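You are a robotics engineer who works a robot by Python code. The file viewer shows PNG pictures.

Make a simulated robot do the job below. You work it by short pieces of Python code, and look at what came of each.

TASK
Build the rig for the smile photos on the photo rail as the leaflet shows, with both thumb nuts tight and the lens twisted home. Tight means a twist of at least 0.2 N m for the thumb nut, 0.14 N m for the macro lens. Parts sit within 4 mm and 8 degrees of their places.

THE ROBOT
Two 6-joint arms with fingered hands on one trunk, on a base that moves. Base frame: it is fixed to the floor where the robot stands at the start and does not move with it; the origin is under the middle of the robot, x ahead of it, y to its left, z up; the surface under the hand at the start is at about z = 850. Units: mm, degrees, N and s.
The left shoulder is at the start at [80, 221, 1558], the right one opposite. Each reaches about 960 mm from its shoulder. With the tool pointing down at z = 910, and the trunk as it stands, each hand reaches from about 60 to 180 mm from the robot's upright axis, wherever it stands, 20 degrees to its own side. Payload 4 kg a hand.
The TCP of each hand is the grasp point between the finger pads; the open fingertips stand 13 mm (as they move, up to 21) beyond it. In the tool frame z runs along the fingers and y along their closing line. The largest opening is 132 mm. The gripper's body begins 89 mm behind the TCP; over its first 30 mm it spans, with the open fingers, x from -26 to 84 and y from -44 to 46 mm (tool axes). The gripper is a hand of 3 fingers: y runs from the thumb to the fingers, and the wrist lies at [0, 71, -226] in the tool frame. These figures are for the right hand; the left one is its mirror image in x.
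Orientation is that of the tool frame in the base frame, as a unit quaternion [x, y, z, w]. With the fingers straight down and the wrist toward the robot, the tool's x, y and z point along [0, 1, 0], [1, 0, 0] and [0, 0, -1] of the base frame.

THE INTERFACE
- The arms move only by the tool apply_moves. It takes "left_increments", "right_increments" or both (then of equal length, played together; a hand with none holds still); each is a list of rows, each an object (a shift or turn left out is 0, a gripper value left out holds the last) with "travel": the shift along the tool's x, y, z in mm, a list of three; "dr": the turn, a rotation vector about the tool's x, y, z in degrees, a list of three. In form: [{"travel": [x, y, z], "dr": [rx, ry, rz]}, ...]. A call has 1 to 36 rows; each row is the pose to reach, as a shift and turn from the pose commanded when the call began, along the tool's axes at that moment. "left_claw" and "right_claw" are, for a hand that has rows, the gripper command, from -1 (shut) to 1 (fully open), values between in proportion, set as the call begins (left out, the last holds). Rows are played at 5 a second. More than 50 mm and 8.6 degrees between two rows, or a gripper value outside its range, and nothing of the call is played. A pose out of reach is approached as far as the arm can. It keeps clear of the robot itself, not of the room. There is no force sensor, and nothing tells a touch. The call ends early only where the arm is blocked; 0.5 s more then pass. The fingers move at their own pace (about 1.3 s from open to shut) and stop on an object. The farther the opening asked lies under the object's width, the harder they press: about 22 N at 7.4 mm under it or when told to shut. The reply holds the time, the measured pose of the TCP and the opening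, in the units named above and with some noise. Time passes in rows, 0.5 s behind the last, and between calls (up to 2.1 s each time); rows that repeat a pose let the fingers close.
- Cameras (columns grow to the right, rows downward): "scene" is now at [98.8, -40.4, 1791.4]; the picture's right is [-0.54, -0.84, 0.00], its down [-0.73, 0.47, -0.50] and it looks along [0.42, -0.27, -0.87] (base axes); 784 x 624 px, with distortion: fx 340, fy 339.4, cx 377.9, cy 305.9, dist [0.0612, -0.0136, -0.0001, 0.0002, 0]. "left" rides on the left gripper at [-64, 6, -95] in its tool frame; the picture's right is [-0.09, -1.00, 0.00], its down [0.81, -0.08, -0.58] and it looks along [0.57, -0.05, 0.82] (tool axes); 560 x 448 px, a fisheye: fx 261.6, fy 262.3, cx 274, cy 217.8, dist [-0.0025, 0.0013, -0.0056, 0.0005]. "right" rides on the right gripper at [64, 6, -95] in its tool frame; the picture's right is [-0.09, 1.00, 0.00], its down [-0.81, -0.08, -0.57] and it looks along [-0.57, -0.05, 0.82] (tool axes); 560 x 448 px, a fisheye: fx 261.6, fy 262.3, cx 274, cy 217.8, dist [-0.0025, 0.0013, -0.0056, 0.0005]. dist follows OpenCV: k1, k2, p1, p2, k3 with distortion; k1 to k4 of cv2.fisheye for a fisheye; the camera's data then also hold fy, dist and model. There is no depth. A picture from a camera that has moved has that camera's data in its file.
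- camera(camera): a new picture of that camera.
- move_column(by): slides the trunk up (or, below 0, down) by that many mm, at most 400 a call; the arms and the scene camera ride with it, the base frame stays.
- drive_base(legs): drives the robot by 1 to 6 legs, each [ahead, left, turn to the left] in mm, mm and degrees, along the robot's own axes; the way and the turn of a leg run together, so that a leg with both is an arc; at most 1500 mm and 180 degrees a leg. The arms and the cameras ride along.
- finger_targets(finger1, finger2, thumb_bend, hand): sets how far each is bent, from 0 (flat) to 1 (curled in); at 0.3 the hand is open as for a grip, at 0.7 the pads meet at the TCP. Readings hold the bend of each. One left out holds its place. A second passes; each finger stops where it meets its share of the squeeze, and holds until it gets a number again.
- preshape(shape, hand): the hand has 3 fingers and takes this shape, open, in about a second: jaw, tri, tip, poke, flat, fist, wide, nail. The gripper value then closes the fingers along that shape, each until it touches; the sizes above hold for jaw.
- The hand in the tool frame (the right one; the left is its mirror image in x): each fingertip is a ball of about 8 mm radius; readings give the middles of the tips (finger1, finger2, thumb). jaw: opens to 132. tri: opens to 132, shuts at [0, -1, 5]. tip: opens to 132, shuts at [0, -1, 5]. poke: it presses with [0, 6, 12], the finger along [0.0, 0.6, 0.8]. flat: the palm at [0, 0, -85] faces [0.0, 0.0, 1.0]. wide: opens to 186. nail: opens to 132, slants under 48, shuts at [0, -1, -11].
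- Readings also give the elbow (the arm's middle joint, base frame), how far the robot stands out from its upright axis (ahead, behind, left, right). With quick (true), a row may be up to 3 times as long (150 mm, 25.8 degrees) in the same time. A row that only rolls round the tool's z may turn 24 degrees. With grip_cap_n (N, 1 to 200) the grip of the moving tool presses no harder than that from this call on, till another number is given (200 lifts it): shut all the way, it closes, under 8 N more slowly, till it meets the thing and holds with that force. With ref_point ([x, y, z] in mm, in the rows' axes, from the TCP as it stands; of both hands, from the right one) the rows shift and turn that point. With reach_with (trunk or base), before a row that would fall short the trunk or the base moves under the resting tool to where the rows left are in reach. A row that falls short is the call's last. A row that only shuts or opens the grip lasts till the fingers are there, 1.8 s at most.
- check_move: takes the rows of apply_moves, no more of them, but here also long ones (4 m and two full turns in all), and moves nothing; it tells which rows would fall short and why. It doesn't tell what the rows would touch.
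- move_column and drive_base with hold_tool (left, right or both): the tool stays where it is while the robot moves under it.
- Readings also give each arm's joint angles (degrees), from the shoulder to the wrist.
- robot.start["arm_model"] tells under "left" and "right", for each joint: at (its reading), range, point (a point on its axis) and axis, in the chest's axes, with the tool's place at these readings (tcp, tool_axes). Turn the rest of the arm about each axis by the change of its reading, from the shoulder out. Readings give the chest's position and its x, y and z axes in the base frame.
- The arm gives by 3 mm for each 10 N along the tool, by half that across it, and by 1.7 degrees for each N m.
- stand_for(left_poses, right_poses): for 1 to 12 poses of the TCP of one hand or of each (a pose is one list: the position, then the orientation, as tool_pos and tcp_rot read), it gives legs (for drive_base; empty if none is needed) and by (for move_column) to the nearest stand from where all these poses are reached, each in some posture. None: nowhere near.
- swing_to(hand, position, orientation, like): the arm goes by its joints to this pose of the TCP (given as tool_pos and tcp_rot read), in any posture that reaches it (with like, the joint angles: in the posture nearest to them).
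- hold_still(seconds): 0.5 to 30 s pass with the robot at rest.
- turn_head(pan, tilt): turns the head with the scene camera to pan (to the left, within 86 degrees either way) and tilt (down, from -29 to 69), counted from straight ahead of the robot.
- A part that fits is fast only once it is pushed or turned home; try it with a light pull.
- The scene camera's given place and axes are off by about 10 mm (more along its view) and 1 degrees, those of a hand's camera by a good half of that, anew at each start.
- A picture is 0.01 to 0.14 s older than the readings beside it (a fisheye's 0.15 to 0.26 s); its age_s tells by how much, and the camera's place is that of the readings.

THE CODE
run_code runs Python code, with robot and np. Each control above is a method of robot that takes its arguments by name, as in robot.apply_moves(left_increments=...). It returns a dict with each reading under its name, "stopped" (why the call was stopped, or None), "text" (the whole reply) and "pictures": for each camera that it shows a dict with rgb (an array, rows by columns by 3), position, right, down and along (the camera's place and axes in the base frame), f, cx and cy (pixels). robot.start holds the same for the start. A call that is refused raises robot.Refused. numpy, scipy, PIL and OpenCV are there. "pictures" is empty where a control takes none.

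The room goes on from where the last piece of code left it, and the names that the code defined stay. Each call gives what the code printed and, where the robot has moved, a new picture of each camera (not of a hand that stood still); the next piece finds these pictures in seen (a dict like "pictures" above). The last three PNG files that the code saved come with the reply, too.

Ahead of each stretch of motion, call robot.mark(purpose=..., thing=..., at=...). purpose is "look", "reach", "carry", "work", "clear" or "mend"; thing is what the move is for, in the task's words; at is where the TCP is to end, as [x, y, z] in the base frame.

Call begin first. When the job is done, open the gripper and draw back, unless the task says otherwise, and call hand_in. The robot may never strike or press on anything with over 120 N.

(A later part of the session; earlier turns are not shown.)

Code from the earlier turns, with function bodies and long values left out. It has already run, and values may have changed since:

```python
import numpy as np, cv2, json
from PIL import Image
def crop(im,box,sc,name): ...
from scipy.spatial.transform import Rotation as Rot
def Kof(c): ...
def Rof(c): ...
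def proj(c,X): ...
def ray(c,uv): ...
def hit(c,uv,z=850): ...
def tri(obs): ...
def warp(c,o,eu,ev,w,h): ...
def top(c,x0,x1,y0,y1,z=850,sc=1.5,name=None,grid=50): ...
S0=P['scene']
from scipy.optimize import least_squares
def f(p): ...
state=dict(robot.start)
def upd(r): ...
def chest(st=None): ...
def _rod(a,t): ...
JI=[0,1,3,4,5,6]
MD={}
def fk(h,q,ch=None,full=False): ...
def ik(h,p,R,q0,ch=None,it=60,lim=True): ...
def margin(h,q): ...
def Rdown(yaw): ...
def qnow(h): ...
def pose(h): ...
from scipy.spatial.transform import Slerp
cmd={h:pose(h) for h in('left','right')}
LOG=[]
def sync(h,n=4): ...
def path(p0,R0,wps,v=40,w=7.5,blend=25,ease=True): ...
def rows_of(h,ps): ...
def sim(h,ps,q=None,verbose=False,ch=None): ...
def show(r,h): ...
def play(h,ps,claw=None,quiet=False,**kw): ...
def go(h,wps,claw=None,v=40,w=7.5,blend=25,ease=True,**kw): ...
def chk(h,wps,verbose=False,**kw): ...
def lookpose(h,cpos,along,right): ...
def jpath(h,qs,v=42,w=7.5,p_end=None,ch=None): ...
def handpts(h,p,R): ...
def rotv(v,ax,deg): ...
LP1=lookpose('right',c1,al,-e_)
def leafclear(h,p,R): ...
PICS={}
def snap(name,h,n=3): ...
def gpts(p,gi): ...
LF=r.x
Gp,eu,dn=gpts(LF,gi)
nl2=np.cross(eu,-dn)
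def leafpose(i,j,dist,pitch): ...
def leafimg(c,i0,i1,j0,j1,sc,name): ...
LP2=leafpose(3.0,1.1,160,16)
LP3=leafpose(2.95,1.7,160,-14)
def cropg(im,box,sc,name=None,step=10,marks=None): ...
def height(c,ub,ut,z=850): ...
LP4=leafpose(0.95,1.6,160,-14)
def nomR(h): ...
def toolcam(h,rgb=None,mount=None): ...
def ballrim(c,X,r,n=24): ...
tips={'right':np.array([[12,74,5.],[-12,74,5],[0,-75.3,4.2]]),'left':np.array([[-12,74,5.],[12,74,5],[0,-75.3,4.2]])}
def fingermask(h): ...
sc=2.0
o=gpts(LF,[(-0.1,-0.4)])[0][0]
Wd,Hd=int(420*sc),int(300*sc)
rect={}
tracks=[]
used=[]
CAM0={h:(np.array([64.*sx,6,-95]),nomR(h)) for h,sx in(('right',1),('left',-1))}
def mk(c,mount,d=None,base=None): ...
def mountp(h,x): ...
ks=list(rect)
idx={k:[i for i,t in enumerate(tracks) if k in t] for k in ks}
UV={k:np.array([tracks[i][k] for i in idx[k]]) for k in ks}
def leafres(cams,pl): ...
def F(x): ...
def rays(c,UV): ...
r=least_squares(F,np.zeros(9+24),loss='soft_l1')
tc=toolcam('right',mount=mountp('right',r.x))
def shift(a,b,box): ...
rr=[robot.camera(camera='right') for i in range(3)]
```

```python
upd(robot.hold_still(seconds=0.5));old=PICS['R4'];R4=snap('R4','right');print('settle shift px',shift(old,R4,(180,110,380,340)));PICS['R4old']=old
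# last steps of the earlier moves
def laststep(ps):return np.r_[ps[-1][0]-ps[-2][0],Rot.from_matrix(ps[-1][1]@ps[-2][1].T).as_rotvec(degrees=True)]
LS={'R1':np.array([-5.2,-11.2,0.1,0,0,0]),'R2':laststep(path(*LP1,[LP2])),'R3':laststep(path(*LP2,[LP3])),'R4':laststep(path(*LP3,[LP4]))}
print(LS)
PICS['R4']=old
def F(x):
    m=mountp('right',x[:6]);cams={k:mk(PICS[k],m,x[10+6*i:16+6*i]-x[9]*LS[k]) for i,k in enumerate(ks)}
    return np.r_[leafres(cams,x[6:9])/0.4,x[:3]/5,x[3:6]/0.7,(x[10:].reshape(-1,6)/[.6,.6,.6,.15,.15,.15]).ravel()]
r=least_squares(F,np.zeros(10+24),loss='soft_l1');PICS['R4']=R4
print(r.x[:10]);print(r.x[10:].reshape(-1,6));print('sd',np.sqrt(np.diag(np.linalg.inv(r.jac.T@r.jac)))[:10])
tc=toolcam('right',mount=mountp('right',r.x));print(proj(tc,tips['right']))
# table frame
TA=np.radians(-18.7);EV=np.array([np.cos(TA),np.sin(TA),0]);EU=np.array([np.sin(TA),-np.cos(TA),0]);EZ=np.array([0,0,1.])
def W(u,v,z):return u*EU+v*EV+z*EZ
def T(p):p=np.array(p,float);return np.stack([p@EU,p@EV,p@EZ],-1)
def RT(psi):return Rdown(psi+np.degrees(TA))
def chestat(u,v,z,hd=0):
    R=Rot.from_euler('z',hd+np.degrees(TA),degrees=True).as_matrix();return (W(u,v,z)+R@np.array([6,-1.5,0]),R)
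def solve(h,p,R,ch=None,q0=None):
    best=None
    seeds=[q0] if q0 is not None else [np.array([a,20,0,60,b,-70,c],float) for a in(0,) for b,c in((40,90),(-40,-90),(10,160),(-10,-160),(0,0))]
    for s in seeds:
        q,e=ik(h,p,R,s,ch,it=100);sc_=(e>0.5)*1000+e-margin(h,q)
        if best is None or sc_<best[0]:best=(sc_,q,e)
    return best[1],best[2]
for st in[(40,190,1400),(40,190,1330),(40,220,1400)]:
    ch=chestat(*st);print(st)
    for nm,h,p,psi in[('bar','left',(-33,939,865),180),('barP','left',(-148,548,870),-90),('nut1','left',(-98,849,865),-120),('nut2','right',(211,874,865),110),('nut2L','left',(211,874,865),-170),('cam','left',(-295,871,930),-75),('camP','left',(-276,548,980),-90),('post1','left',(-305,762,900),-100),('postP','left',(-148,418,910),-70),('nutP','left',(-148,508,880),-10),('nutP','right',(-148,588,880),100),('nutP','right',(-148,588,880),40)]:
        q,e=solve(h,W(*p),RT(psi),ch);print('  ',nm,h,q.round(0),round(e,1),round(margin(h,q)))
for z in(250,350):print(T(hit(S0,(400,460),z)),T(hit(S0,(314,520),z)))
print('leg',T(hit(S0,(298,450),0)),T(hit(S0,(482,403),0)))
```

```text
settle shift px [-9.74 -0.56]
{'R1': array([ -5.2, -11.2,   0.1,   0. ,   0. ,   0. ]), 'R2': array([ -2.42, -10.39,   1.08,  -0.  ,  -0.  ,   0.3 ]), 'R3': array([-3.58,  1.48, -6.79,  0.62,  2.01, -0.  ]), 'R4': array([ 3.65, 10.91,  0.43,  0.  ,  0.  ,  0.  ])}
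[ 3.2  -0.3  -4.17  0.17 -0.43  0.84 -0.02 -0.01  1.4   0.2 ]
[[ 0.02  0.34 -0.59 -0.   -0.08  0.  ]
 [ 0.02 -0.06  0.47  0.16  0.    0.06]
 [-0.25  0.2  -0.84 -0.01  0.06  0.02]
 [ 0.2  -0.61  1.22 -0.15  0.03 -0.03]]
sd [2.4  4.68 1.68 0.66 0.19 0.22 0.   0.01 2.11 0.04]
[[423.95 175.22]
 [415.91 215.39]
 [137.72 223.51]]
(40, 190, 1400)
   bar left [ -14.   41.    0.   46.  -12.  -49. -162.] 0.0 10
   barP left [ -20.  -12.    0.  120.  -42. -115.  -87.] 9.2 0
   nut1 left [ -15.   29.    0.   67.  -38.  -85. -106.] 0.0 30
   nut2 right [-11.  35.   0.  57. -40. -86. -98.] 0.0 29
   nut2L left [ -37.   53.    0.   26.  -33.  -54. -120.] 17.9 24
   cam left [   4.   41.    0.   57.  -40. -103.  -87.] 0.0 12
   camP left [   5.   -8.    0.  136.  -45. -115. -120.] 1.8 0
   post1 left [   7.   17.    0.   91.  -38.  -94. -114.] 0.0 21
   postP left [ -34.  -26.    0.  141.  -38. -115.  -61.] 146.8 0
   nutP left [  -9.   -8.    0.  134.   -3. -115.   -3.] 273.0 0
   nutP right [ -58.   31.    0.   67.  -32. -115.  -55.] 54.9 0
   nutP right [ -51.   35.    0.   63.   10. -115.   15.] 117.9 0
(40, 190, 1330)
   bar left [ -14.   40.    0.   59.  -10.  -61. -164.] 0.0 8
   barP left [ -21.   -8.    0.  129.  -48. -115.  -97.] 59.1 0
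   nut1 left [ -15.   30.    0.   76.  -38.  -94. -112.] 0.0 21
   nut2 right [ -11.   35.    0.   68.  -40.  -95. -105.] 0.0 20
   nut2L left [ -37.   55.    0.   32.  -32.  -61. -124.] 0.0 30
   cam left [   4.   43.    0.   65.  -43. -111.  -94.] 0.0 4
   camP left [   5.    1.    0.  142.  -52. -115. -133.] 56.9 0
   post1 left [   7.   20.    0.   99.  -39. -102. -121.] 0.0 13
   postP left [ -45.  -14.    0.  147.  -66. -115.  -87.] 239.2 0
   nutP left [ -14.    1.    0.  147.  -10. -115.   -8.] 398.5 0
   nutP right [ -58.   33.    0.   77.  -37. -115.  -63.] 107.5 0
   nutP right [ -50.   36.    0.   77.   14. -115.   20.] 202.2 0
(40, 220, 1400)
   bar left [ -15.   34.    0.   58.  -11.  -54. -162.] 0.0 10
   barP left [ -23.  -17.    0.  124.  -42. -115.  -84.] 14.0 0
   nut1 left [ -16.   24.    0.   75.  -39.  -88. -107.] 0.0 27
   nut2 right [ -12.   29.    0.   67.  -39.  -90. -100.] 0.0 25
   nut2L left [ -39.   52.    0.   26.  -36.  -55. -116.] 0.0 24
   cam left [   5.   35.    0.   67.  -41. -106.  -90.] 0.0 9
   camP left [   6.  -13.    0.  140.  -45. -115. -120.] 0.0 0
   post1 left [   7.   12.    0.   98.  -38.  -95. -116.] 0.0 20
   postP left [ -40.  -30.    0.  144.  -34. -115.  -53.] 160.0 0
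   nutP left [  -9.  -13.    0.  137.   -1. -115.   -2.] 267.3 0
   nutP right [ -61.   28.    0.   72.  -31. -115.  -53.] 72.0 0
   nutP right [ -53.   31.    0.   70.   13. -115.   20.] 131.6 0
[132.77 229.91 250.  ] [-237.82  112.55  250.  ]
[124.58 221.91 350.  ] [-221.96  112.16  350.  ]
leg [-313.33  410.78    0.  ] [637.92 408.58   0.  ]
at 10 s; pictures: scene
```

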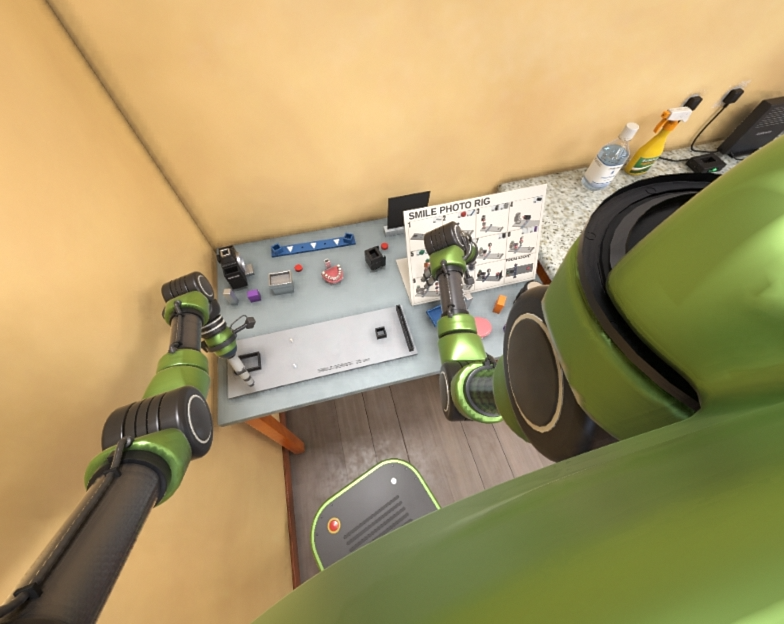

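```python
def psirange(h,p,ch,step=10,mg=3):
    ok=[]
    for sg in(1,-1):
        q=None
        sh=ch[0]+ch[1]@MD[h]['pt'][0];d=T(W(*p)-sh);az=np.degrees(np.arctan2(-d[0],d[1]))
        az=round(az/step)*step
        for rel in list(range(120,200,step))+[None]+list(range(120,-1,-step)):
            if rel is None:q=None;continue
            psi=az+sg*rel
            q0=q if q is not None else np.array([az*(1 if h=='left' else -1),15,0,70,40*sg*(1 if h=='left' else -1),-70,100*sg*(1 if h=='left' else -1)],float)
            q1,e=ik(h,W(*p),RT(psi),q0,ch,it=40)
            if e<0.5:q=q1
            if e<0.5 and margin(h,q1)>mg:ok.append((psi+180)%360-180)
    ok=sorted(set(ok));out=[]
    for a in ok:
        if out and a-out[-1][1]==step:out[-1][1]=a
        else:out.append([a,a])
    return out
tasks=[('bar',(-33,939,865)),('barP',(-148,548,870)),('nut1',(-98,849,865)),('nut2',(211,874,865)),('nutA',(-148,508,878)),('nutB',(-148,588,878)),('riser',(-160,790,885)),('cam',(-295,871,935)),('camP',(-276,548,985))]
for st in[(40,200,1500),(40,230,1550),(40,170,1450)]:
    ch=chestat(*st);print(st)
    for nm,p in tasks:print('  ',nm,'L',psirange('left',p,ch),' R',psirange('right',p,ch))
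for uv in[(440,510),(330,570),(500,485)]:print(hit(S0,uv,300),hit(S0,uv,850))
```

```text
(40, 200, 1500)
   bar L []  R []
   barP L [[-180, -80], [70, 160]]  R [[-180, -140], [-110, 10], [110, 170]]
   nut1 L [[-180, -90], [70, 160]]  R []
   nut2 L []  R [[-160, -90], [100, 170]]
   nutA L [[-180, -80], [70, 160]]  R [[-180, -130], [-110, 0], [120, 170]]
   nutB L [[-170, -80], [70, 160]]  R [[-180, -140], [-110, 10], [90, 170]]
   riser L [[-170, -50], [50, 170]]  R [[-170, -150], [-130, -110]]
   cam L [[-180, -180], [-160, -60], [80, 170]]  R []
   camP L [[-180, -170], [-150, -80], [120, 170]]  R [[-180, -130], [-100, 30], [100, 170]]
(40, 230, 1550)
   bar L []  R []
   barP L [[-180, -70], [50, 160]]  R [[-180, -130], [-110, 170]]
   nut1 L [[-180, -100], [80, 160]]  R []
   nut2 L []  R [[-160, -100], [110, 170]]
   nutA L [[-180, -70], [50, 160]]  R [[-180, -130], [-100, 40], [90, 170]]
   nutB L [[-180, -70], [50, 160]]  R [[-180, -140], [-110, 170]]
   riser L [[-170, 170]]  R [[-150, -150], [-120, -120]]
   cam L [[-180, -180], [-160, -60], [80, 170]]  R []
   camP L [[-180, -170], [-150, -70], [110, 170]]  R [[-180, -130], [-100, 10], [120, 170]]
(40, 170, 1450)
   bar L []  R []
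   barP L [[-170, -90], [80, 160]]  R [[-180, -140], [-110, -10], [120, 170]]
   nut1 L [[-180, -90], [70, 160]]  R []
   nut2 L []  R [[-160, -90], [100, 170]]
   nutA L [[-180, -90], [80, 160]]  R [[-180, -140], [-110, -10], [130, 170]]
   nutB L [[-170, -90], [80, 160]]  R [[-180, -140], [-120, -10], [110, 170]]
   riser L [[-170, -60], [60, 160]]  R [[-180, -150], [-130, -100]]
   cam L [[-180, -180], [-160, -60], [80, 170]]  R []
   camP L [[-180, -180], [-150, -90], [130, 170]]  R [[-180, -130], [-100, -10], [130, 170]]
[ -42.93 -225.44  300.  ] [   9.34 -157.2   850.  ]
[ 23.97 198.95 300.  ] [ 51.57 110.68 850.  ]
[ -99.98 -469.36  300.  ] [ -26.67 -311.17  850.  ]
at 10 s; pictures: none, as the robot has not moved
```

```python
def resample(h,ps,n):
    allp=[cmd[h]]+list(ps);t=np.linspace(0,1,len(allp));sl=Slerp(t,Rot.from_matrix(np.array([a[1] for a in allp])));Pp=np.array([a[0] for a in allp])
    return [(np.array([np.interp(s,t,Pp[:,k]) for k in range(3)]),sl(s).as_matrix()) for s in np.linspace(0,1,n+1)[1:]]
def play2(pl,pr,cl=None,cr=None,check=False,pad=False,**kw):
    n=max(len(pl),len(pr))
    if pad: pl=pl+[pl[-1]]*(n-len(pl));pr=pr+[pr[-1]]*(n-len(pr))
    else: pl=resample('left',pl,n);pr=resample('right',pr,n)
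    if check:
        print('L',sim('left',pl)[0],'R',sim('right',pr)[0],n)
        k=int(np.ceil(n/36));t=robot.check_move(left_increments=rows_of('left',pl[::-1][::k][::-1]),right_increments=rows_of('right',pr[::-1][::k][::-1]))['text'];print(t);return t
    for i in range(0,n,36):
        a={'left_increments':rows_of('left',pl[i:i+36]),'right_increments':rows_of('right',pr[i:i+36])}
        if cl is not None:a['left_claw']=float(cl)
        if cr is not None:a['right_claw']=float(cr)
        r=upd(robot.apply_moves(**a,**kw));cmd['left']=pl[i:i+36][-1];cmd['right']=pr[i:i+36][-1];LOG.append(r['text'])
        if r['stopped']:
            print('STOPPED',r['text']);cmd['left']=pose('left');cmd['right']=pose('right');break
    show(r,'left');show(r,'right');return r
qL0=qnow('left')
PL=(np.array([640,73,1070.]),Rdown(-178))
qe,e=solve('left',*PL,q0=np.array([-14,15,0,70,-10,-50,-160.]));print(qe,e)
qm1=np.array([-19,22,0,62,-22,-106,-45.]);qm2=np.array([-22,12,0,82,-38,-85,-105.])
pl=jpath('left',[qL0,qm1,qm2,qe],p_end=PL,w=8)
for p,R in pl[::2]:print(p,T(handpts('left',p,R))[:,0].min().round(),handpts('left',p,R)[:,2].min().round(),R[:,2])
PR=(np.array([330,-190,1105.]),Rdown(125))
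pr=path(*cmd['right'],[PR]);print(sim('right',pr)[1][-1])
play2(pl,pr,check=True)
```

```text
[ -16.91   21.92    0.     86.13  -12.78  -70.11 -160.87] 0.0068208016254379
[583.21  91.46 941.1 ] -308.0 927.0 [ 0.01 -0.   -1.  ]
[576.45  91.24 927.21] -299.0 908.0 [ 0.07 -0.02 -1.  ]
[569.2   89.39 918.5 ] -297.0 896.0 [ 0.1  -0.06 -0.99]
[561.15  86.96 915.36] -301.0 890.0 [ 0.11 -0.1  -0.99]
[552.1   85.11 917.31] -314.0 891.0 [ 0.08 -0.13 -0.99]
[545.03  86.14 922.91] -326.0 897.0 [ 0.05 -0.14 -0.99]
[541.04  90.54 931.52] -338.0 908.0 [ 0.03 -0.12 -0.99]
[539.42  96.94 943.  ] -348.0 924.0 [ 0.01 -0.08 -1.  ]
[540.65 103.59 956.23] -352.0 941.0 [-0.02 -0.01 -1.  ]
[548.95 105.82 972.71] -349.0 958.0 [-0.06  0.05 -1.  ]
[ 572.71   98.39 1000.01] -337.0 984.0 [-0.07  0.06 -1.  ]
[ 611.25   83.65 1039.47] -346.0 1024.0 [-0.04  0.03 -1.  ]
[ 640.   73. 1070.] -353.0 1057.0 [ 0.  0. -1.]
[ -23.22  -19.03    0.    139.07  -40.82 -105.7  -118.38]
L [1.2 0. ] R [7.9 0. ] 25
every row is in reach
left fingertips at the last pose, as now bent (base frame): [[563.0, 84.0, 1065.0], [564.0, 60.0, 1065.0], [713.0, 77.0, 1066.0]]
right fingertips at the last pose, as now bent (base frame): [[276.0, -137.0, 1102.0], [296.0, -123.0, 1102.0], [371.0, -252.0, 1103.0]]
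at 10 s; pictures: scene
```

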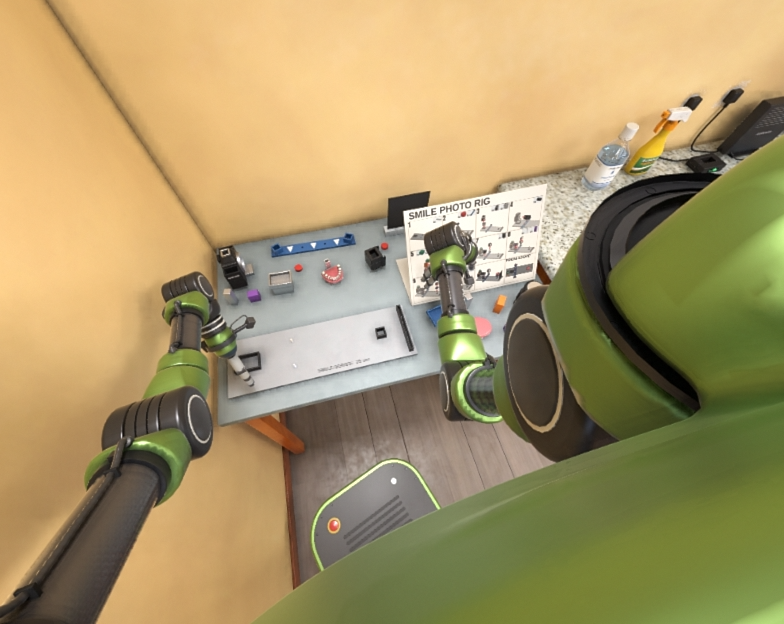

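```python
PL=(np.array([520,10,1055.]),Rdown(-105))
qe,e=solve('left',*PL,q0=np.array([-25,5,0,90,-38,-90,-90.]));print(qe,e)
qm1=np.array([-23,19,0,68,-15,-108,-35.])
pl=jpath('left',[qL0,qm1,qe],p_end=PL,w=8)
mn=[(T(handpts('left',p,R))[:,0].min().round(),handpts('left',p,R)[:,2].min().round()) for p,R in pl];print(np.array(mn).T)
PR=(np.array([335,-175,1095.]),Rdown(135))
pr=path(*cmd['right'],[PR]);print(sim('right',pr)[1][-1])
t=play2(pl,pr,check=True)
print('wall',T(hit(PICS['L0'],(353,270))),T(hit(PICS['L0'],(200,218))),T(hit(PICS['L0'],(50,160))))
if 'every row' in t and min(m[0] for m in mn)>-312 and min(m[1] for m in mn)>895:
    robot.mark(purpose='reach',thing='flash bar (hands to ready poses)',at=[520,10,1055])
    play2(pl,pr)
    upd(robot.hold_still(seconds=0.5));snap('L1','left');snap('R5','right');snap('S5','scene')
```

```text
[ -33.33   20.45    0.     85.82  -41.92 -114.14  -86.79] 0.011163061029748348
[[-305. -290. -282. -275. -268. -261. -254. -254. -256. -257. -257. -258. -259. -260. -260. -260.]
 [ 924.  905.  889.  877.  871.  870.  874.  885.  901.  919.  939.  961.  984. 1009. 1033. 1042.]]
[ -25.3   -19.96    0.    137.93  -37.88  -99.71 -122.53]
L [0.9 0. ] R [9.1 0. ] 16
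every row is in reach
left fingertips at the last pose, as now bent (base frame): [[487.0, -57.0, 1050.0], [510.0, -63.0, 1050.0], [537.0, 84.0, 1051.0]]
right fingertips at the last pose, as now bent (base frame): [[273.0, -132.0, 1092.0], [290.0, -115.0, 1092.0], [387.0, -229.0, 1093.0]]
wall [-366.62  390.6   850.  ] [-365.63  557.27  850.  ] [-364.7   730.12  850.  ]
at 10 s; pictures: scene
```

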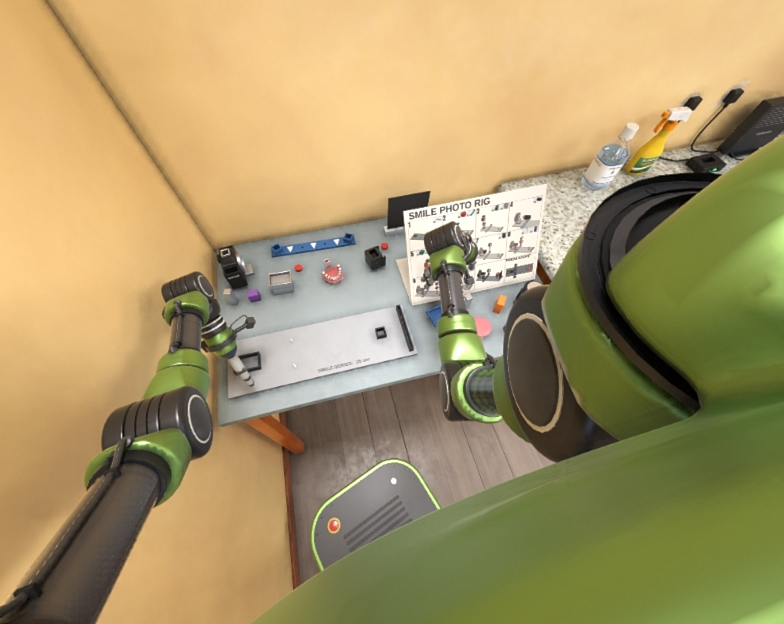

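```python
def soften(h,ps,mg=5,q=None,ch=None):
    """keep positions, lean the tool where a joint would come nearer than mg to its end"""
    q=(qnow(h) if q is None else q).copy();rng=MD[h]['rng'];out=[];m0=min(margin(h,q),mg)
    for i,(p,R) in enumerate(ps):
        m=min(mg,m0+2.5*(i+1));lo=rng[JI,0]+m;hi=rng[JI,1]-m
        q1,e=ik(h,p,R,q,ch,it=30)
        if e<0.3 and margin(h,q1)>=m: out.append((p,R));q=q1;continue
        def f(x):
            qq=q.copy();qq[JI]=x;pp,RR=fk(h,qq,ch)
            return np.r_[(pp-p),Rot.from_matrix(RR@R.T).as_rotvec(degrees=True)*0.1,(x-q[JI])*0.005]
        r=least_squares(f,np.clip(q[JI],lo+1e-3,hi-1e-3),bounds=(lo,hi));q[JI]=r.x;out.append(fk(h,q,ch))
    return out
def retime(h,ps,v=40,w=7.5):
    return path(*cmd[h],ps,v,w,blend=0)
def spath(h,wps,v=40,w=7.5,blend=25,mg=5):
    fine=path(*cmd[h],wps,v/2,w/2,blend,ease=False);return retime(h,soften(h,fine,mg),v,w)
PL=(np.array([520,10,1050.]),Rdown(-118))
pl=spath('left',[([560,50,965.],Rdown(-50)),PL],w=8)
mn=[(T(handpts('left',p,R))[:,0].min().round(),handpts('left',p,R)[:,2].min().round(),np.degrees(np.arccos(-R[2,2])).round()) for p,R in pl];print(np.array(mn).T)
t=play2(pl,pr,check=True)
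if 'every row' in t and min(m[0] for m in mn)>-312 and min(m[1] for m in mn)>895:
    robot.mark(purpose='reach',thing='flash bar (hands to ready poses)',at=[520,10,1050])
    play2(pl,pr)
    upd(robot.hold_still(seconds=0.5));snap('L1','left');snap('R5','right');snap('S5','scene')
```

```text
[[-306. -294. -286. -278. -270. -266. -270. -272. -274. -276. -277. -276. -273. -269. -263. -261.]
 [ 930.  929.  931.  933.  935.  937.  941.  945.  952.  959.  967.  976.  987.  999. 1012. 1016.]
 [   1.    4.    5.    6.    7.    8.   10.   13.   15.   18.   21.   25.   28.   32.   36.   37.]]
L [0.3 0. ] R [9.1 0. ] 16
left hand would fall short: row 14, 15, 16 (row 14: joint 5 at its end (1 is at the shoulder); short by 9.0 mm and 4.0 degrees; another posture of the arm reaches the last pose; with reach_with the robot looks for a place from which the rows are in reach)
left fingertips at the last pose, as now bent (base frame): [[480.0, -52.0, 1038.0], [499.0, -57.0, 1025.0], [543.0, 81.0, 1062.0]]
right fingertips at the last pose, as now bent (base frame): [[273.0, -132.0, 1092.0], [290.0, -115.0, 1092.0], [387.0, -229.0, 1093.0]]
at 10 s; pictures: scene
```

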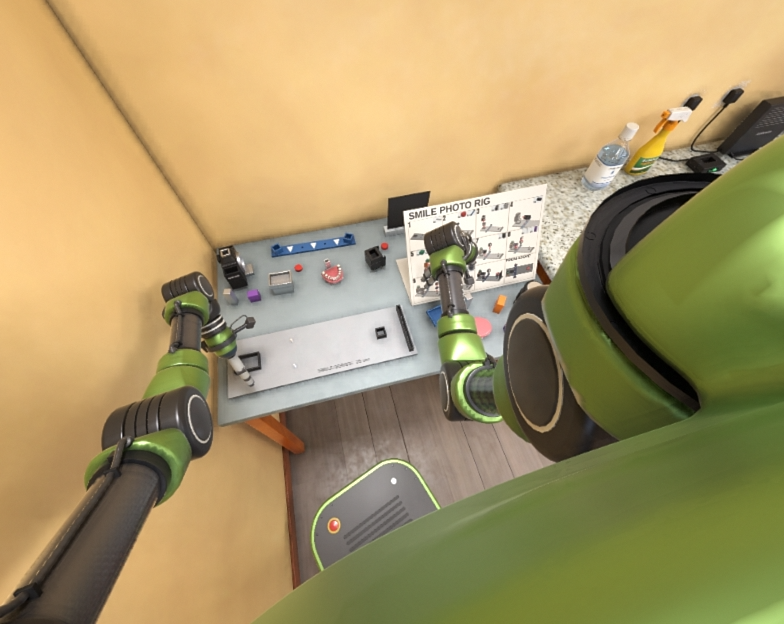

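```python
PL=(np.array([530,0,1045.]),Rdown(-135))
pl=spath('left',[([580,45,935.],Rdown(-55)),([555,20,970.],Rdown(-100)),PL],w=8,mg=3)
mn=[(T(handpts('left',p,R))[:,0].min().round(),handpts('left',p,R)[:,2].min().round(),np.degrees(np.arccos(-R[2,2])).round()) for p,R in pl];print(np.array(mn).T)
t=play2(pl,pr,check=True)
if 'every row' in t and min(m[0] for m in mn)>-315 and min(m[1] for m in mn)>895:
    robot.mark(purpose='reach',thing='flash bar (hands to ready poses)',at=[530,0,1045])
    play2(pl,pr)
    upd(robot.hold_still(seconds=0.5));snap('L1','left');snap('R5','right');snap('S5','scene')
```

```text
code27:4: RuntimeWarning: invalid value encountered in arccos
  mn=[(T(handpts('left',p,R))[:,0].min().round(),handpts('left',p,R)[:,2].min().round(),np.degrees(np.arccos(-R[2,2])).round()) for p,R in pl];print(np.array(mn).T)
[[-306. -294. -288. -281. -274. -272. -276. -279. -282. -284. -285. -284. -282. -278. -273. -266. -258. -249. -245.]
 [ 930.  928.  928.  927.  926.  925.  926.  928.  931.  935.  941.  947.  954.  964.  979.  995. 1012. 1027. 1032.]
 [   1.    1.    0.    0.    0.    0.    0.    0.    0.   nan   nan   nan   nan   nan    0.   nan    0.    0.    0.]]
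L [1.7 0. ] R [9.1 0. ] 19
every row is in reach
left fingertips at the last pose, as now bent (base frame): [[467.0, -42.0, 1040.0], [484.0, -59.0, 1040.0], [581.0, 54.0, 1041.0]]
right fingertips at the last pose, as now bent (base frame): [[273.0, -132.0, 1092.0], [290.0, -115.0, 1092.0], [387.0, -229.0, 1093.0]]
left t 15.1 pos [ 526.2    0.5 1045.4] d_cmd [-3.8  0.5  0.4] rot_err [ 0.11 -0.04  0.18] w 131.9 stopped None q [ -34.3   16.1    0.    90.8  -39.6  -96.3 -108.8]
right t 15.1 pos [ 334.6 -176.6 1097.4] d_cmd [-0.4 -1.6  2.4] rot_err [ 0.15 -0.06  0.03] w 131.7 stopped None q [ -25.3  -20.3    0.   138.8  -37.9 -100.  -122.8]
at 16 s; pictures: scene, right, left
```

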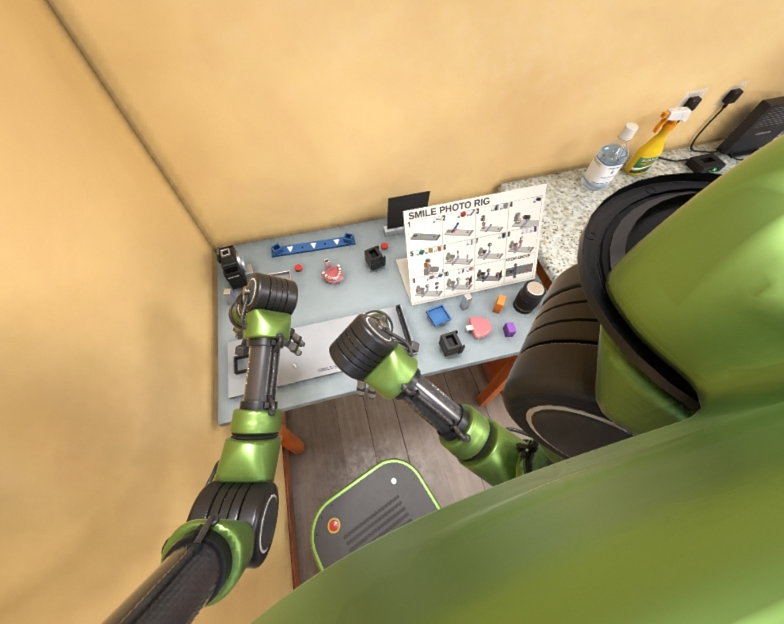

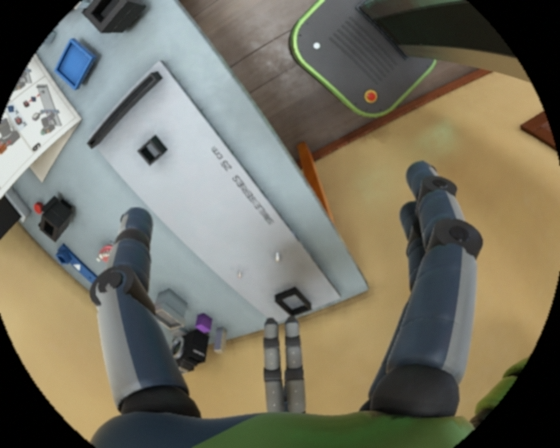

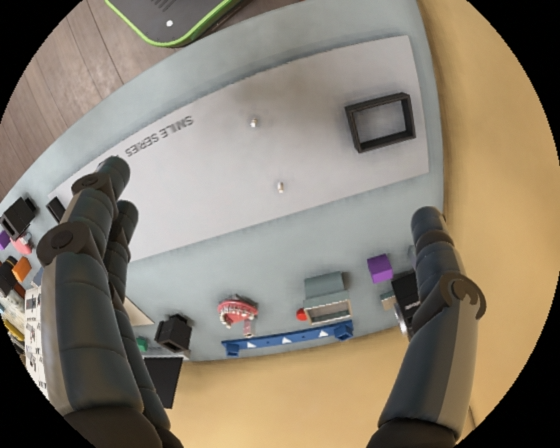

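```python
L0=PICS['L0'];L1=PICS['L1'];R5=PICS['R5'];S5=PICS['S5'];R0=PICS['R0']
cropg(L1['rgb'],(230,20,450,210),5.5,'a.png')
cropg(L0['rgb'],(120,0,440,280),4,'b.png',20)
cropg(R5['rgb'],(20,40,380,380),3.4,'c.png',20)
```

```text
at 16 s; pictures: a.png, b.png, c.png
```

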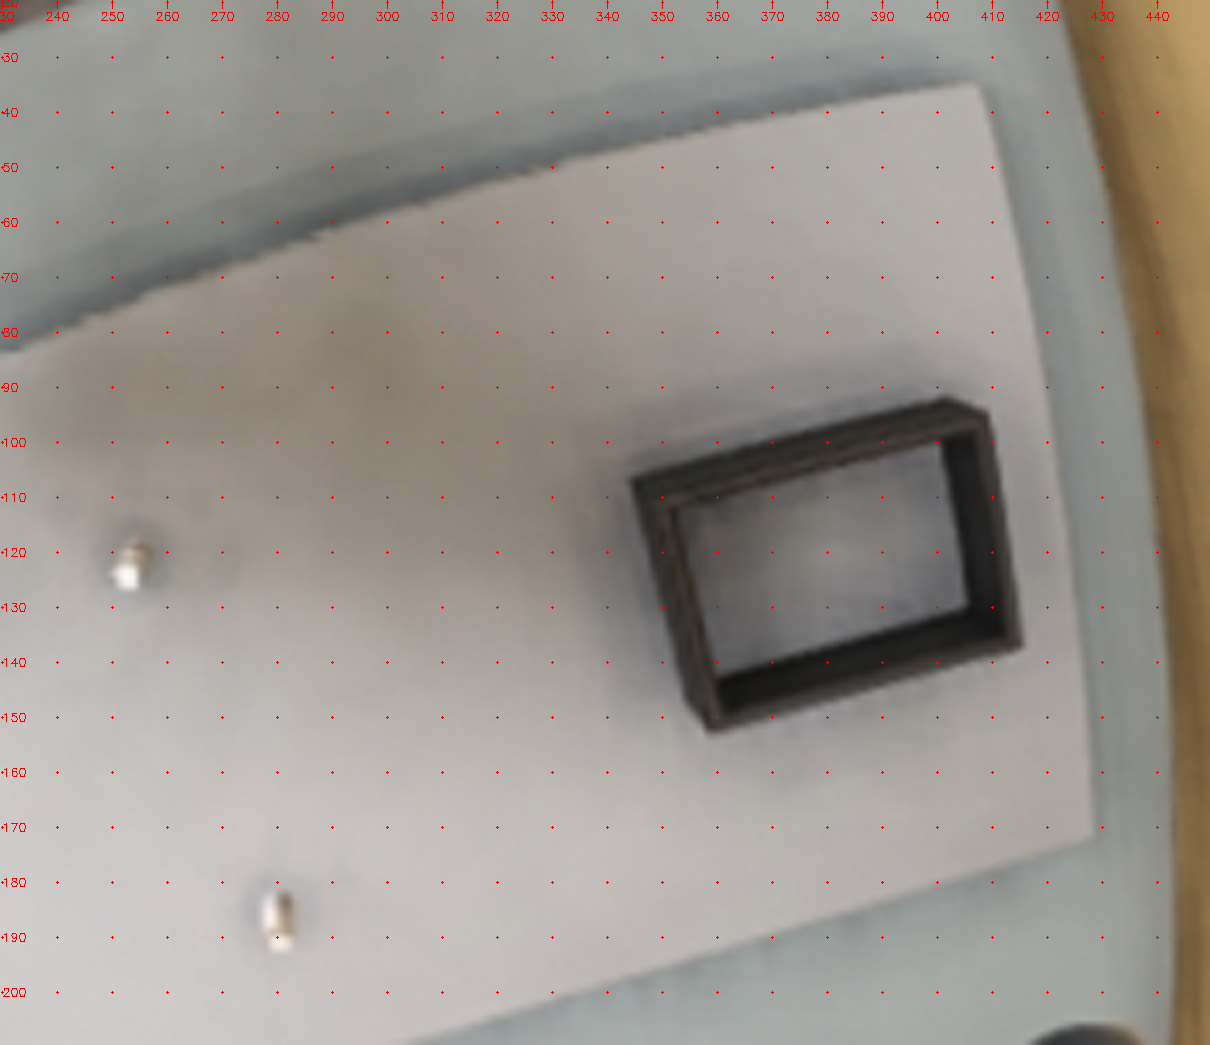

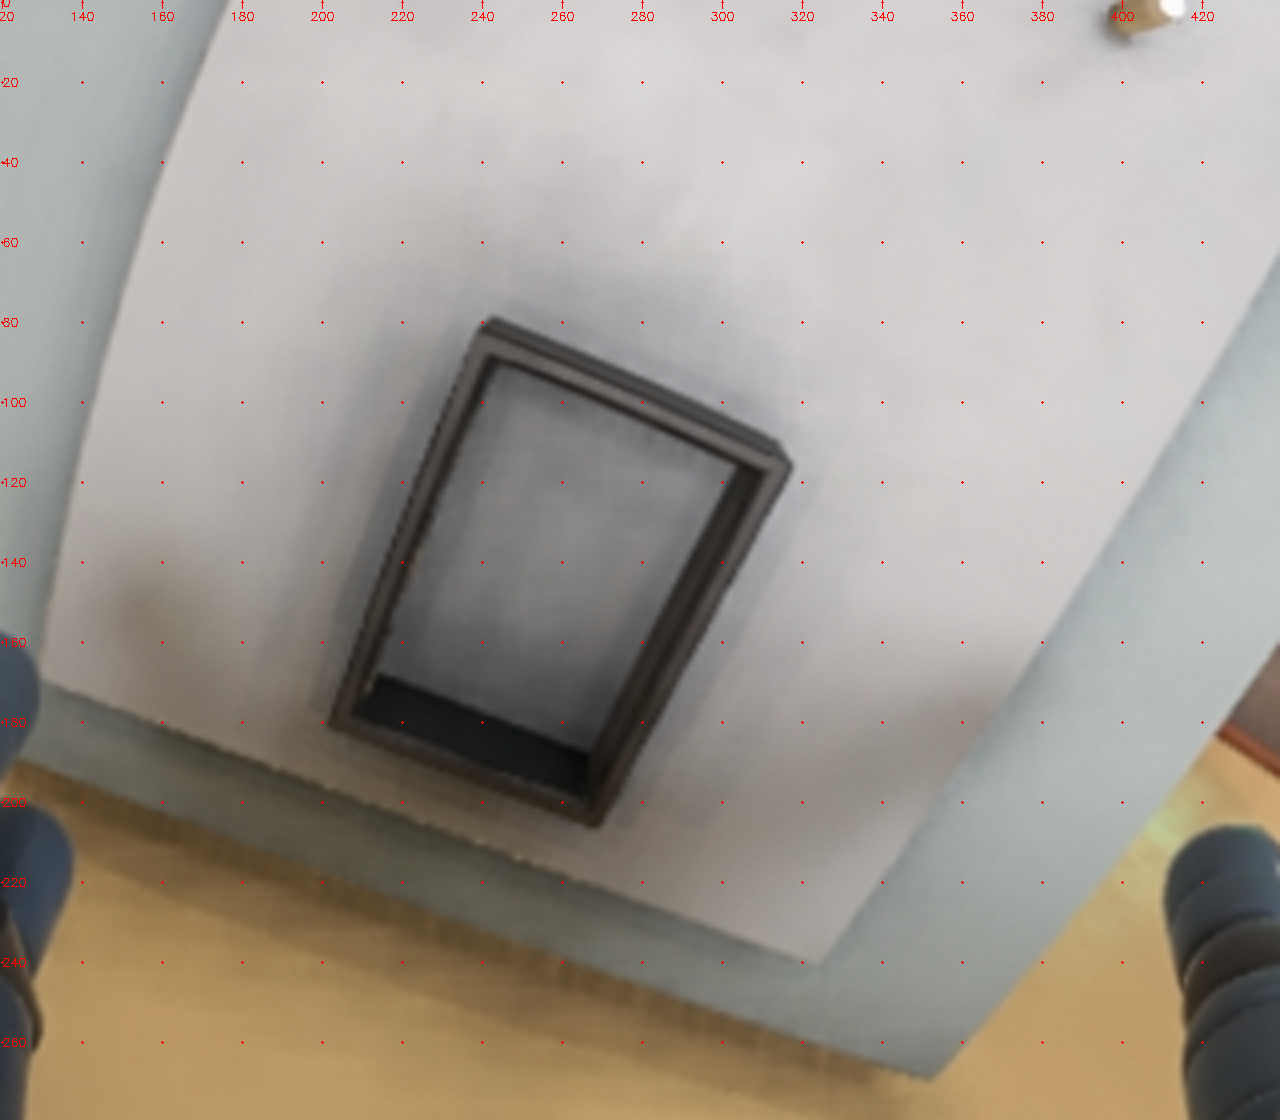

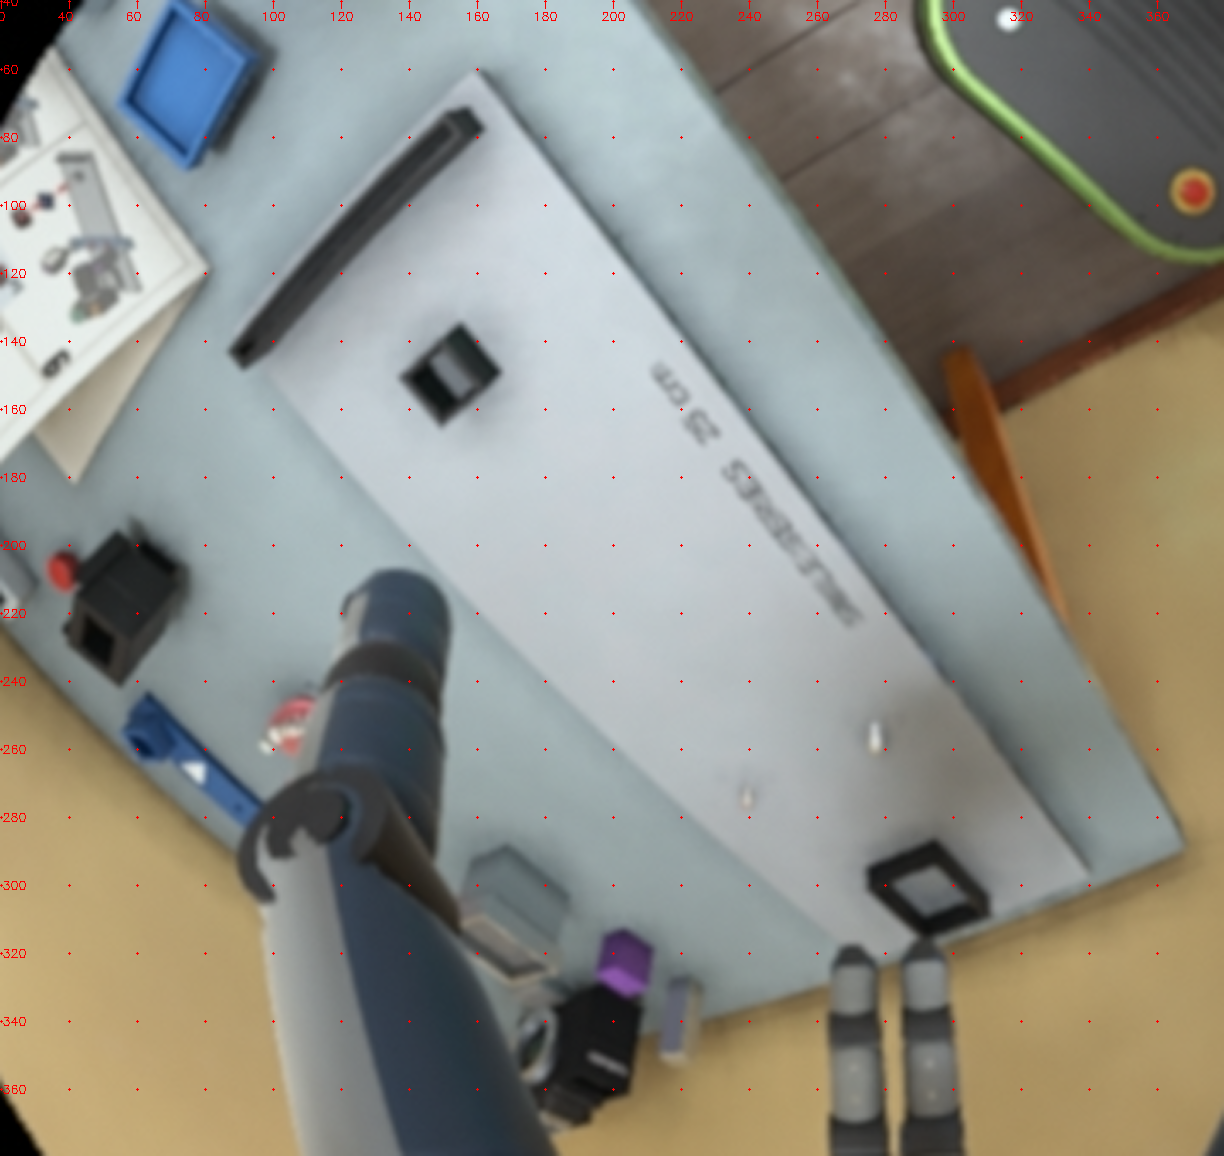

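```python
def rpose(st=None):
    x,y,a=(st or state)['robot x, y, heading'];return np.array([x,y,0]),Rot.from_euler('z',a,degrees=True).as_matrix()
RES={'left':[],'right':[]};STAND=[0]
def drive(u,v,hd=0,**kw):
    p0,Rr0=rpose();a0=state['robot x, y, heading'][2];th=hd+np.degrees(TA)-a0
    d=Rr0.T@(W(u,v,0)-p0);d=Rot.from_euler('z',-th/2,degrees=True).apply(d)/np.sinc(th/360)
    r=upd(robot.drive_base(legs=[[float(d[0]),float(d[1]),float(th)]],**kw));print(r['text'][:200] if r['stopped'] else 'ok',state['robot x, y, heading'],T(rpose()[0]))
    p1,Rr1=rpose();D=Rr1@Rr0.T
    for h in cmd:cmd[h]=(p1+D@(cmd[h][0]-p0),D@cmd[h][1]);show(r,h);RES[h]=[]
    STAND[0]+=1;return r
def column(by,**kw):
    r=upd(robot.move_column(by=float(by),**kw))
    for h in cmd:
        if kw.get('hold_tool') not in(h,'both'):cmd[h]=(cmd[h][0]+[0,0,by],cmd[h][1])
        show(r,h)
    print('chest',state['chest position'],state['trunk travel left (down, up)']);return r
for k in PICS:PICS[k]['stand']=0
robot.mark(purpose='reach',thing='flash bar (step up to the table)',at=[float(x) for x in W(40,765,965)])
drive(40,235)
column(-80)
upd(robot.turn_head(pan=-5,tilt=58));
for h in cmd:show(state,h)
snap('L2','left');snap('R6','right');snap('S6','scene')
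```

```text
ok [214.1, -108.1, -18.2] [ 33.75 237.46   0.  ]
left t 18.4 pos [ 715.4 -274.1 1046.6] d_cmd [-2.78  0.29  1.6 ] rot_err [0.   0.   0.37] w 131.9 stopped None q [ -34.3   16.1    0.    90.8  -39.6  -96.3 -108.8]
right t 18.4 pos [ 477.5 -381.1 1097.5] d_cmd [-0.59 -1.79  2.5 ] rot_err [ 0.03 -0.11  0.23] w 131.7 stopped None q [ -25.4  -20.3    0.   138.8  -37.9 -100.  -122.7]
left t 20.0 pos [ 715.6 -274.3  965.7] d_cmd [-2.58  0.09  0.7 ] rot_err [0.   0.   0.37] w 131.9 stopped None q [ -34.3   16.1    0.    90.8  -39.6  -96.3 -108.8]
right t 20.0 pos [ 479.9 -382.3 1018.1] d_cmd [ 1.81 -2.99  3.1 ] rot_err [ 0.14 -0.08  0.23] w 131.7 stopped None q [ -25.3  -20.3    0.   138.9  -37.9 -100.  -122.8]
chest [216.6, -112.0, 1477.4] [-731.0, 109.0]
left t 21.3 pos [ 715.4 -274.3  965.2] d_cmd [-2.78  0.09  0.2 ] rot_err [0.16 0.04 0.37] w 131.9 stopped None q [ -34.3   16.1    0.    90.7  -39.6  -96.3 -108.8]
right t 21.3 pos [ 479.8 -382.3 1017.8] d_cmd [ 1.71 -2.99  2.8 ] rot_err [ 0.14 -0.08  0.23] w 131.7 stopped None q [ -25.3  -20.3    0.   138.8  -37.9 -100.  -122.7]
at 21 s; pictures: scene, right, left
```

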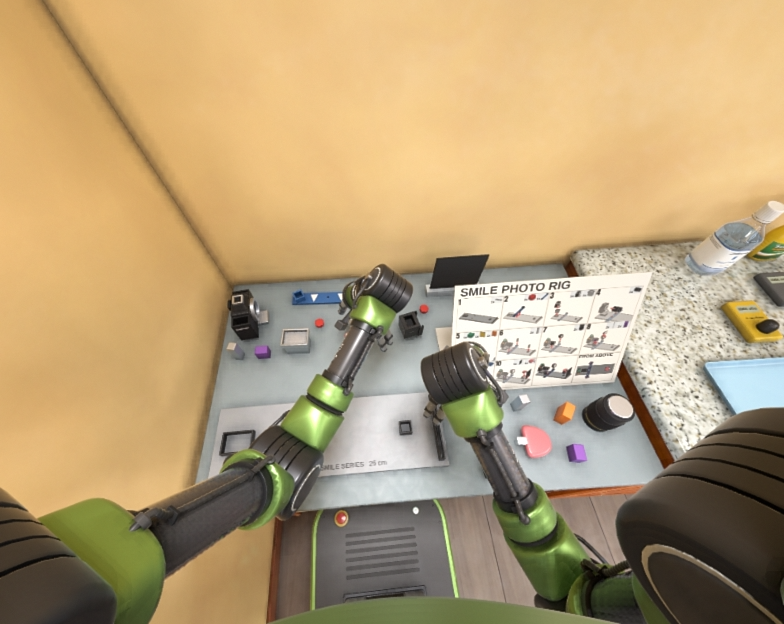

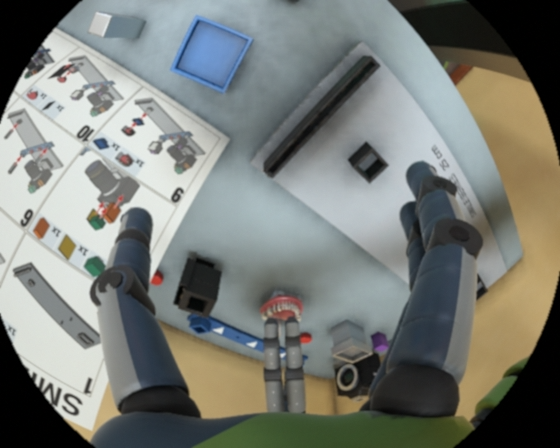

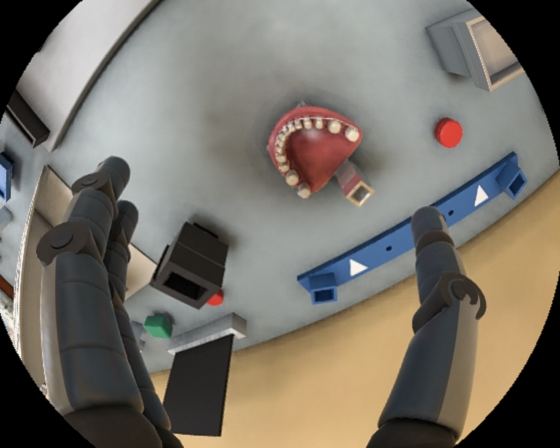

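```python
from scipy.ndimage import map_coordinates, gaussian_filter
def adj(h,dp,dr=(0,0,0)):
    cmd[h]=(cmd[h][0]+np.array(dp,float),Rot.from_rotvec(np.radians(dr)).as_matrix()@cmd[h][1])
adj('left',(-2.8,0.2,0.8),(0.05,0,0.33));adj('right',(0.5,-2.2,2.7),(0.1,-0.08,0.2))
for k,h in(('L2','left'),('R6','right')):PICS[k]['cmd']=cmd[h]
for k in('L2','R6','S6'):PICS[k]['stand']=1
MOUNT={'right':mountp('right',np.array([3,0,-4.5,0,-0.4,0.5])),'left':mountp('left',np.array([-3,0,-4.5,0,0,0.]))}
def cam(k):
    c=PICS[k];return mk(c,MOUNT[c['h']],c.get('d')) if c['h']!='scene' else c
def frame(u,v,z,yaw=0,rx=0,ry=0):
    """object frame: x along table u, y along v, z up, turned by yaw (deg, ccw)"""
    B=np.stack([EU,EV,EZ],1);return (W(u,v,z),B@Rot.from_euler('z',yaw,degrees=True).as_matrix()@Rot.from_rotvec(np.radians([rx,ry,0])).as_matrix())
def tf(Fr,X):return np.array(X,float)@Fr[1].T+Fr[0]
BE=[(a,s1,s2) for a in range(3) for s1 in(-1,1) for s2 in(-1,1)]
def box(Fr,c,s,use='sil',skip=()):
    """edges of a box (centre c, sizes s in frame Fr): list of (A,B,n1,n2,use)"""
    out=[];c=np.array(c,float);hs=np.array(s,float)/2;I=np.eye(3)
    for i,(a,s1,s2) in enumerate(BE):
        b1,b2=(a+1)%3,(a+2)%3;m=c+I[b1]*hs[b1]*s1+I[b2]*hs[b2]*s2
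        isbot=(b1==2 and s1<0) or (b2==2 and s2<0);istop=(b1==2 and s1>0) or (b2==2 and s2>0)
        if ('bot' in skip and isbot) or ('top' in skip and istop) or ('vert' in skip and a==2):continue
        out.append((tf(Fr,m-I[a]*hs[a]),tf(Fr,m+I[a]*hs[a]),Fr[1]@I[b1]*s1,Fr[1]@I[b2]*s2,use))
    return out
def poly(Fr,pts,closed=True):
    X=tf(Fr,pts);n=len(X);return [(X[i],X[(i+1)%n],None,None,'all') for i in range(n if closed else n-1)]
def rect(Fr,c,a,b):return poly(Fr,[[c[0]+sx*a/2,c[1]+sy*b/2,c[2]] for sx,sy in((-1,-1),(1,-1),(1,1),(-1,1))])
def circ(Fr,c,r,n=20,a0=0,a1=360):
    t=np.radians(np.linspace(a0,a1,n+1));return poly(Fr,np.stack([c[0]+r*np.cos(t),c[1]+r*np.sin(t),np.full(n+1,c[2])],1),False)
def visible(e,cp):
    A,B,n1,n2,use=e
    if n1 is None:return True
    f1=(cp-A)@n1>0;f2=(cp-A)@n2>0
    return (f1!=f2) if use=='sil' else (f1 or f2)
def getmask(c):
    if 'mask' in c:return c['mask']
    if c['h']=='scene':return np.ones(c['rgb'].shape[:2],np.uint8)
    return fingermask(c['h'])
def overlay(c,edges,box_,sc,name=None,step=20,col=(0,255,0),vis=True):
    im=cropg(c['rgb'],box_,sc,None,step);x0,y0=box_[:2]
    for e in edges:
        if vis and not visible(e,c['position']):continue
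        uv=proj(c,e[0]+np.linspace(0,1,14)[:,None]*(e[1]-e[0]))
        if not np.isfinite(uv).all():continue
        pts=np.round(((uv-[x0,y0]+.5)*sc-.5)*8).astype(np.int32);cv2.polylines(im,[pts],False,col,1,cv2.LINE_AA,3)
    if name:Image.fromarray(im).save(name)
    return im
def findedges(c,edges,rad,spacing=3,thr=2.5):
    if '_g' not in c:c['_g']=[gaussian_filter(c['rgb'][...,k].astype(float),0.6) for k in range(3)]
    G=c['_g'];m=getmask(c);Hh,Ww=m.shape;out=[]
    s=np.arange(-rad-1,rad+1.01,0.25)
    for i,e in enumerate(edges):
        if not visible(e,c['position']):continue
        uv=proj(c,e[0]+np.linspace(0,1,6)[:,None]*(e[1]-e[0]))
        if not np.isfinite(uv).all():continue
        Lp=np.linalg.norm(np.diff(uv,axis=0),axis=1).sum();n=int(np.clip(round(Lp/spacing),1,40))
        mgn=min(1.5/max(Lp,1e-3),0.3);t=mgn+(1-2*mgn)*(np.arange(n)+.5)/n
        X=e[0]+t[:,None]*(e[1]-e[0]);p=proj(c,X);d=proj(c,X+1e-3*(e[1]-e[0]))-p;d/=np.linalg.norm(d,axis=1)[:,None]+1e-12;nn=np.stack([-d[:,1],d[:,0]],1)
        for j in range(n):
            x,y=p[j]
            if not(rad+2<x<Ww-rad-3 and rad+2<y<Hh-rad-3) or not m[int(y),int(x)]:continue
            Q=p[j]+s[:,None,None]*nn[j]+np.array([-1,0,1.])[None,:,None]*d[j]
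            pr=np.stack([map_coordinates(g,[Q[...,1],Q[...,0]],order=1).mean(1) for g in G],1)
            gr=np.linalg.norm(pr[4:]-pr[:-4],axis=1)/np.sqrt(3);ss=s[2:-2];k=np.argmax(gr*(1-0.25*(ss/(rad+1))**2))
            k0=max(k-2,0);k=k0+np.argmax(gr[k0:k+3])
            if k<2 or k>len(gr)-3 or gr[k]<thr:continue
            w=np.clip(gr[max(k-4,0):k+5]-0.75*gr[k],0,None);o=(ss[max(k-4,0):k+5]*w).sum()/w.sum()
            out.append((i,t[j],*(p[j]+o*nn[j]),*nn[j],min(1,gr[k]/8)))
    return np.array(out).reshape(-1,7)
def efit(x0,build,prior=None,rads=(5,3,2,1.5),sig=0.5,verbose=True,thr=2.5):
    """build(x) -> list of (camera, edges)"""
    x=np.array(x0,float)
    for rad in rads:
        B=build(x);M=[findedges(c,E,rad,thr=thr) for c,E in B]
        def res(x,parts=False):
            o=[]
            for (c,E),m in zip(build(x),M):
                if not len(m):o.append(np.zeros(0));continue
                A=np.array([e[0] for e in E]);Bb=np.array([e[1] for e in E]);i=m[:,0].astype(int)
                p=proj(c,A[i]+m[:,1:2]*(Bb[i]-A[i]));o.append(((p-m[:,2:4])*m[:,4:6]).sum(1)*m[:,6]/sig)
            if parts:return o
            o=np.concatenate(o);o=np.sign(o)*np.sqrt(np.log1p(o*o))
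            return np.r_[o,prior(x)] if prior else o
        r=least_squares(res,x,diff_step=None,x_scale=1.0,max_nfev=25);x=r.x
    sd=np.sqrt(np.diag(np.linalg.pinv(r.jac.T@r.jac)))
    if verbose:print('n,med px',[(len(o),round(float(np.median(np.abs(o)))*sig,2) if len(o) else None) for o in res(x,True)])
    return x,sd
for k in('L0','L1'):PICS[k]['d']=np.array([-2.5,0.5,0.5,0,0,0.1])
for k in('R0','R4','R5'):PICS[k]['d']=np.array([0,-1,1.8,0,0,0.])
def tt(obs):
    X,res=tri([(cam(k),np.array(uv)) for k,uv in obs]);return T(X),np.round(res,1).tolist()
print('rail NL',tt([('L0',(324.5,240)),('L1',(408,34.5)),('R5',(341,297))]))
print('rail FL',tt([('L0',(130,169.5)),('L1',(428.5,171.5))]))
print('sock top FL',tt([('L0',(201.5,180.5)),('L1',(415.5,137))]),'NL',tt([('L0',(269,206.5)),('L1',(409.5,94.5))]))
print('sock top FR',tt([('L0',(238.5,81.5)),('L1',(358.5,153))]),'NR',tt([('L0',(317.5,116))],) if 0 else '')
print('stud near top',tt([('L0',(412,1)),('L1',(252.7,124.3)),('R5',(277,259))]),'far',tt([('L1',(280.5,190.5)),('R5',(239.3,275.5))]))
print('rail NR',tt([('R5',(160,60)),('R6',(363,41))]),'leaflet',tt([('R5',(81,118.5)),('R6',(228,140)),('R0',(221.5,311)),('L2',(47,165))]))
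print('table NL',tt([('L0',(353,269.5)),('R5',(368,290))]))
cropg(PICS['R6']['rgb'],(160,10,410,200),5,'a.png',20)
```

```text
rail NL (array([-334.01,  449.09,  865.49]), [[-4.8, 2.0], [-6.5, 1.7], [2.6, 1.2]])
rail FL (array([-351.5 ,  639.14,  838.26]), [[-2.0, 2.1], [-1.7, -0.9]])
sock top FL (array([-317.81,  564.64,  872.39]), [[-3.2, 4.7], [-3.5, -0.7]]) NL (array([-313.86,  510.3 ,  881.6 ]), [[-3.4, 5.5], [-4.4, -0.4]])
sock top FR (array([-239.61,  561.41,  882.83]), [[-2.3, 9.3], [-4.9, 2.0]]) NR 
stud near top (array([-142.03,  493.71,  886.91]), [[-5.1, 7.2], [-6.6, 4.5], [1.4, 0.9]]) far (array([-147.45,  579.66,  876.13]), [[0.1, 0.4], [0.2, -0.1]])
rail NR (array([201.74, 454.92, 864.48]), [[-0.0, -0.2], [0.0, 0.2]]) leaflet (array([232.16, 615.78, 859.85]), [[0.4, 0.2], [3.7, -0.7], [-2.8, 1.0], [2.9, 4.6]])
table NL (array([-354.13,  395.2 ,  859.18]), [[-0.3, -2.7], [0.8, 0.9]])
at 21 s; pictures: a.png
```

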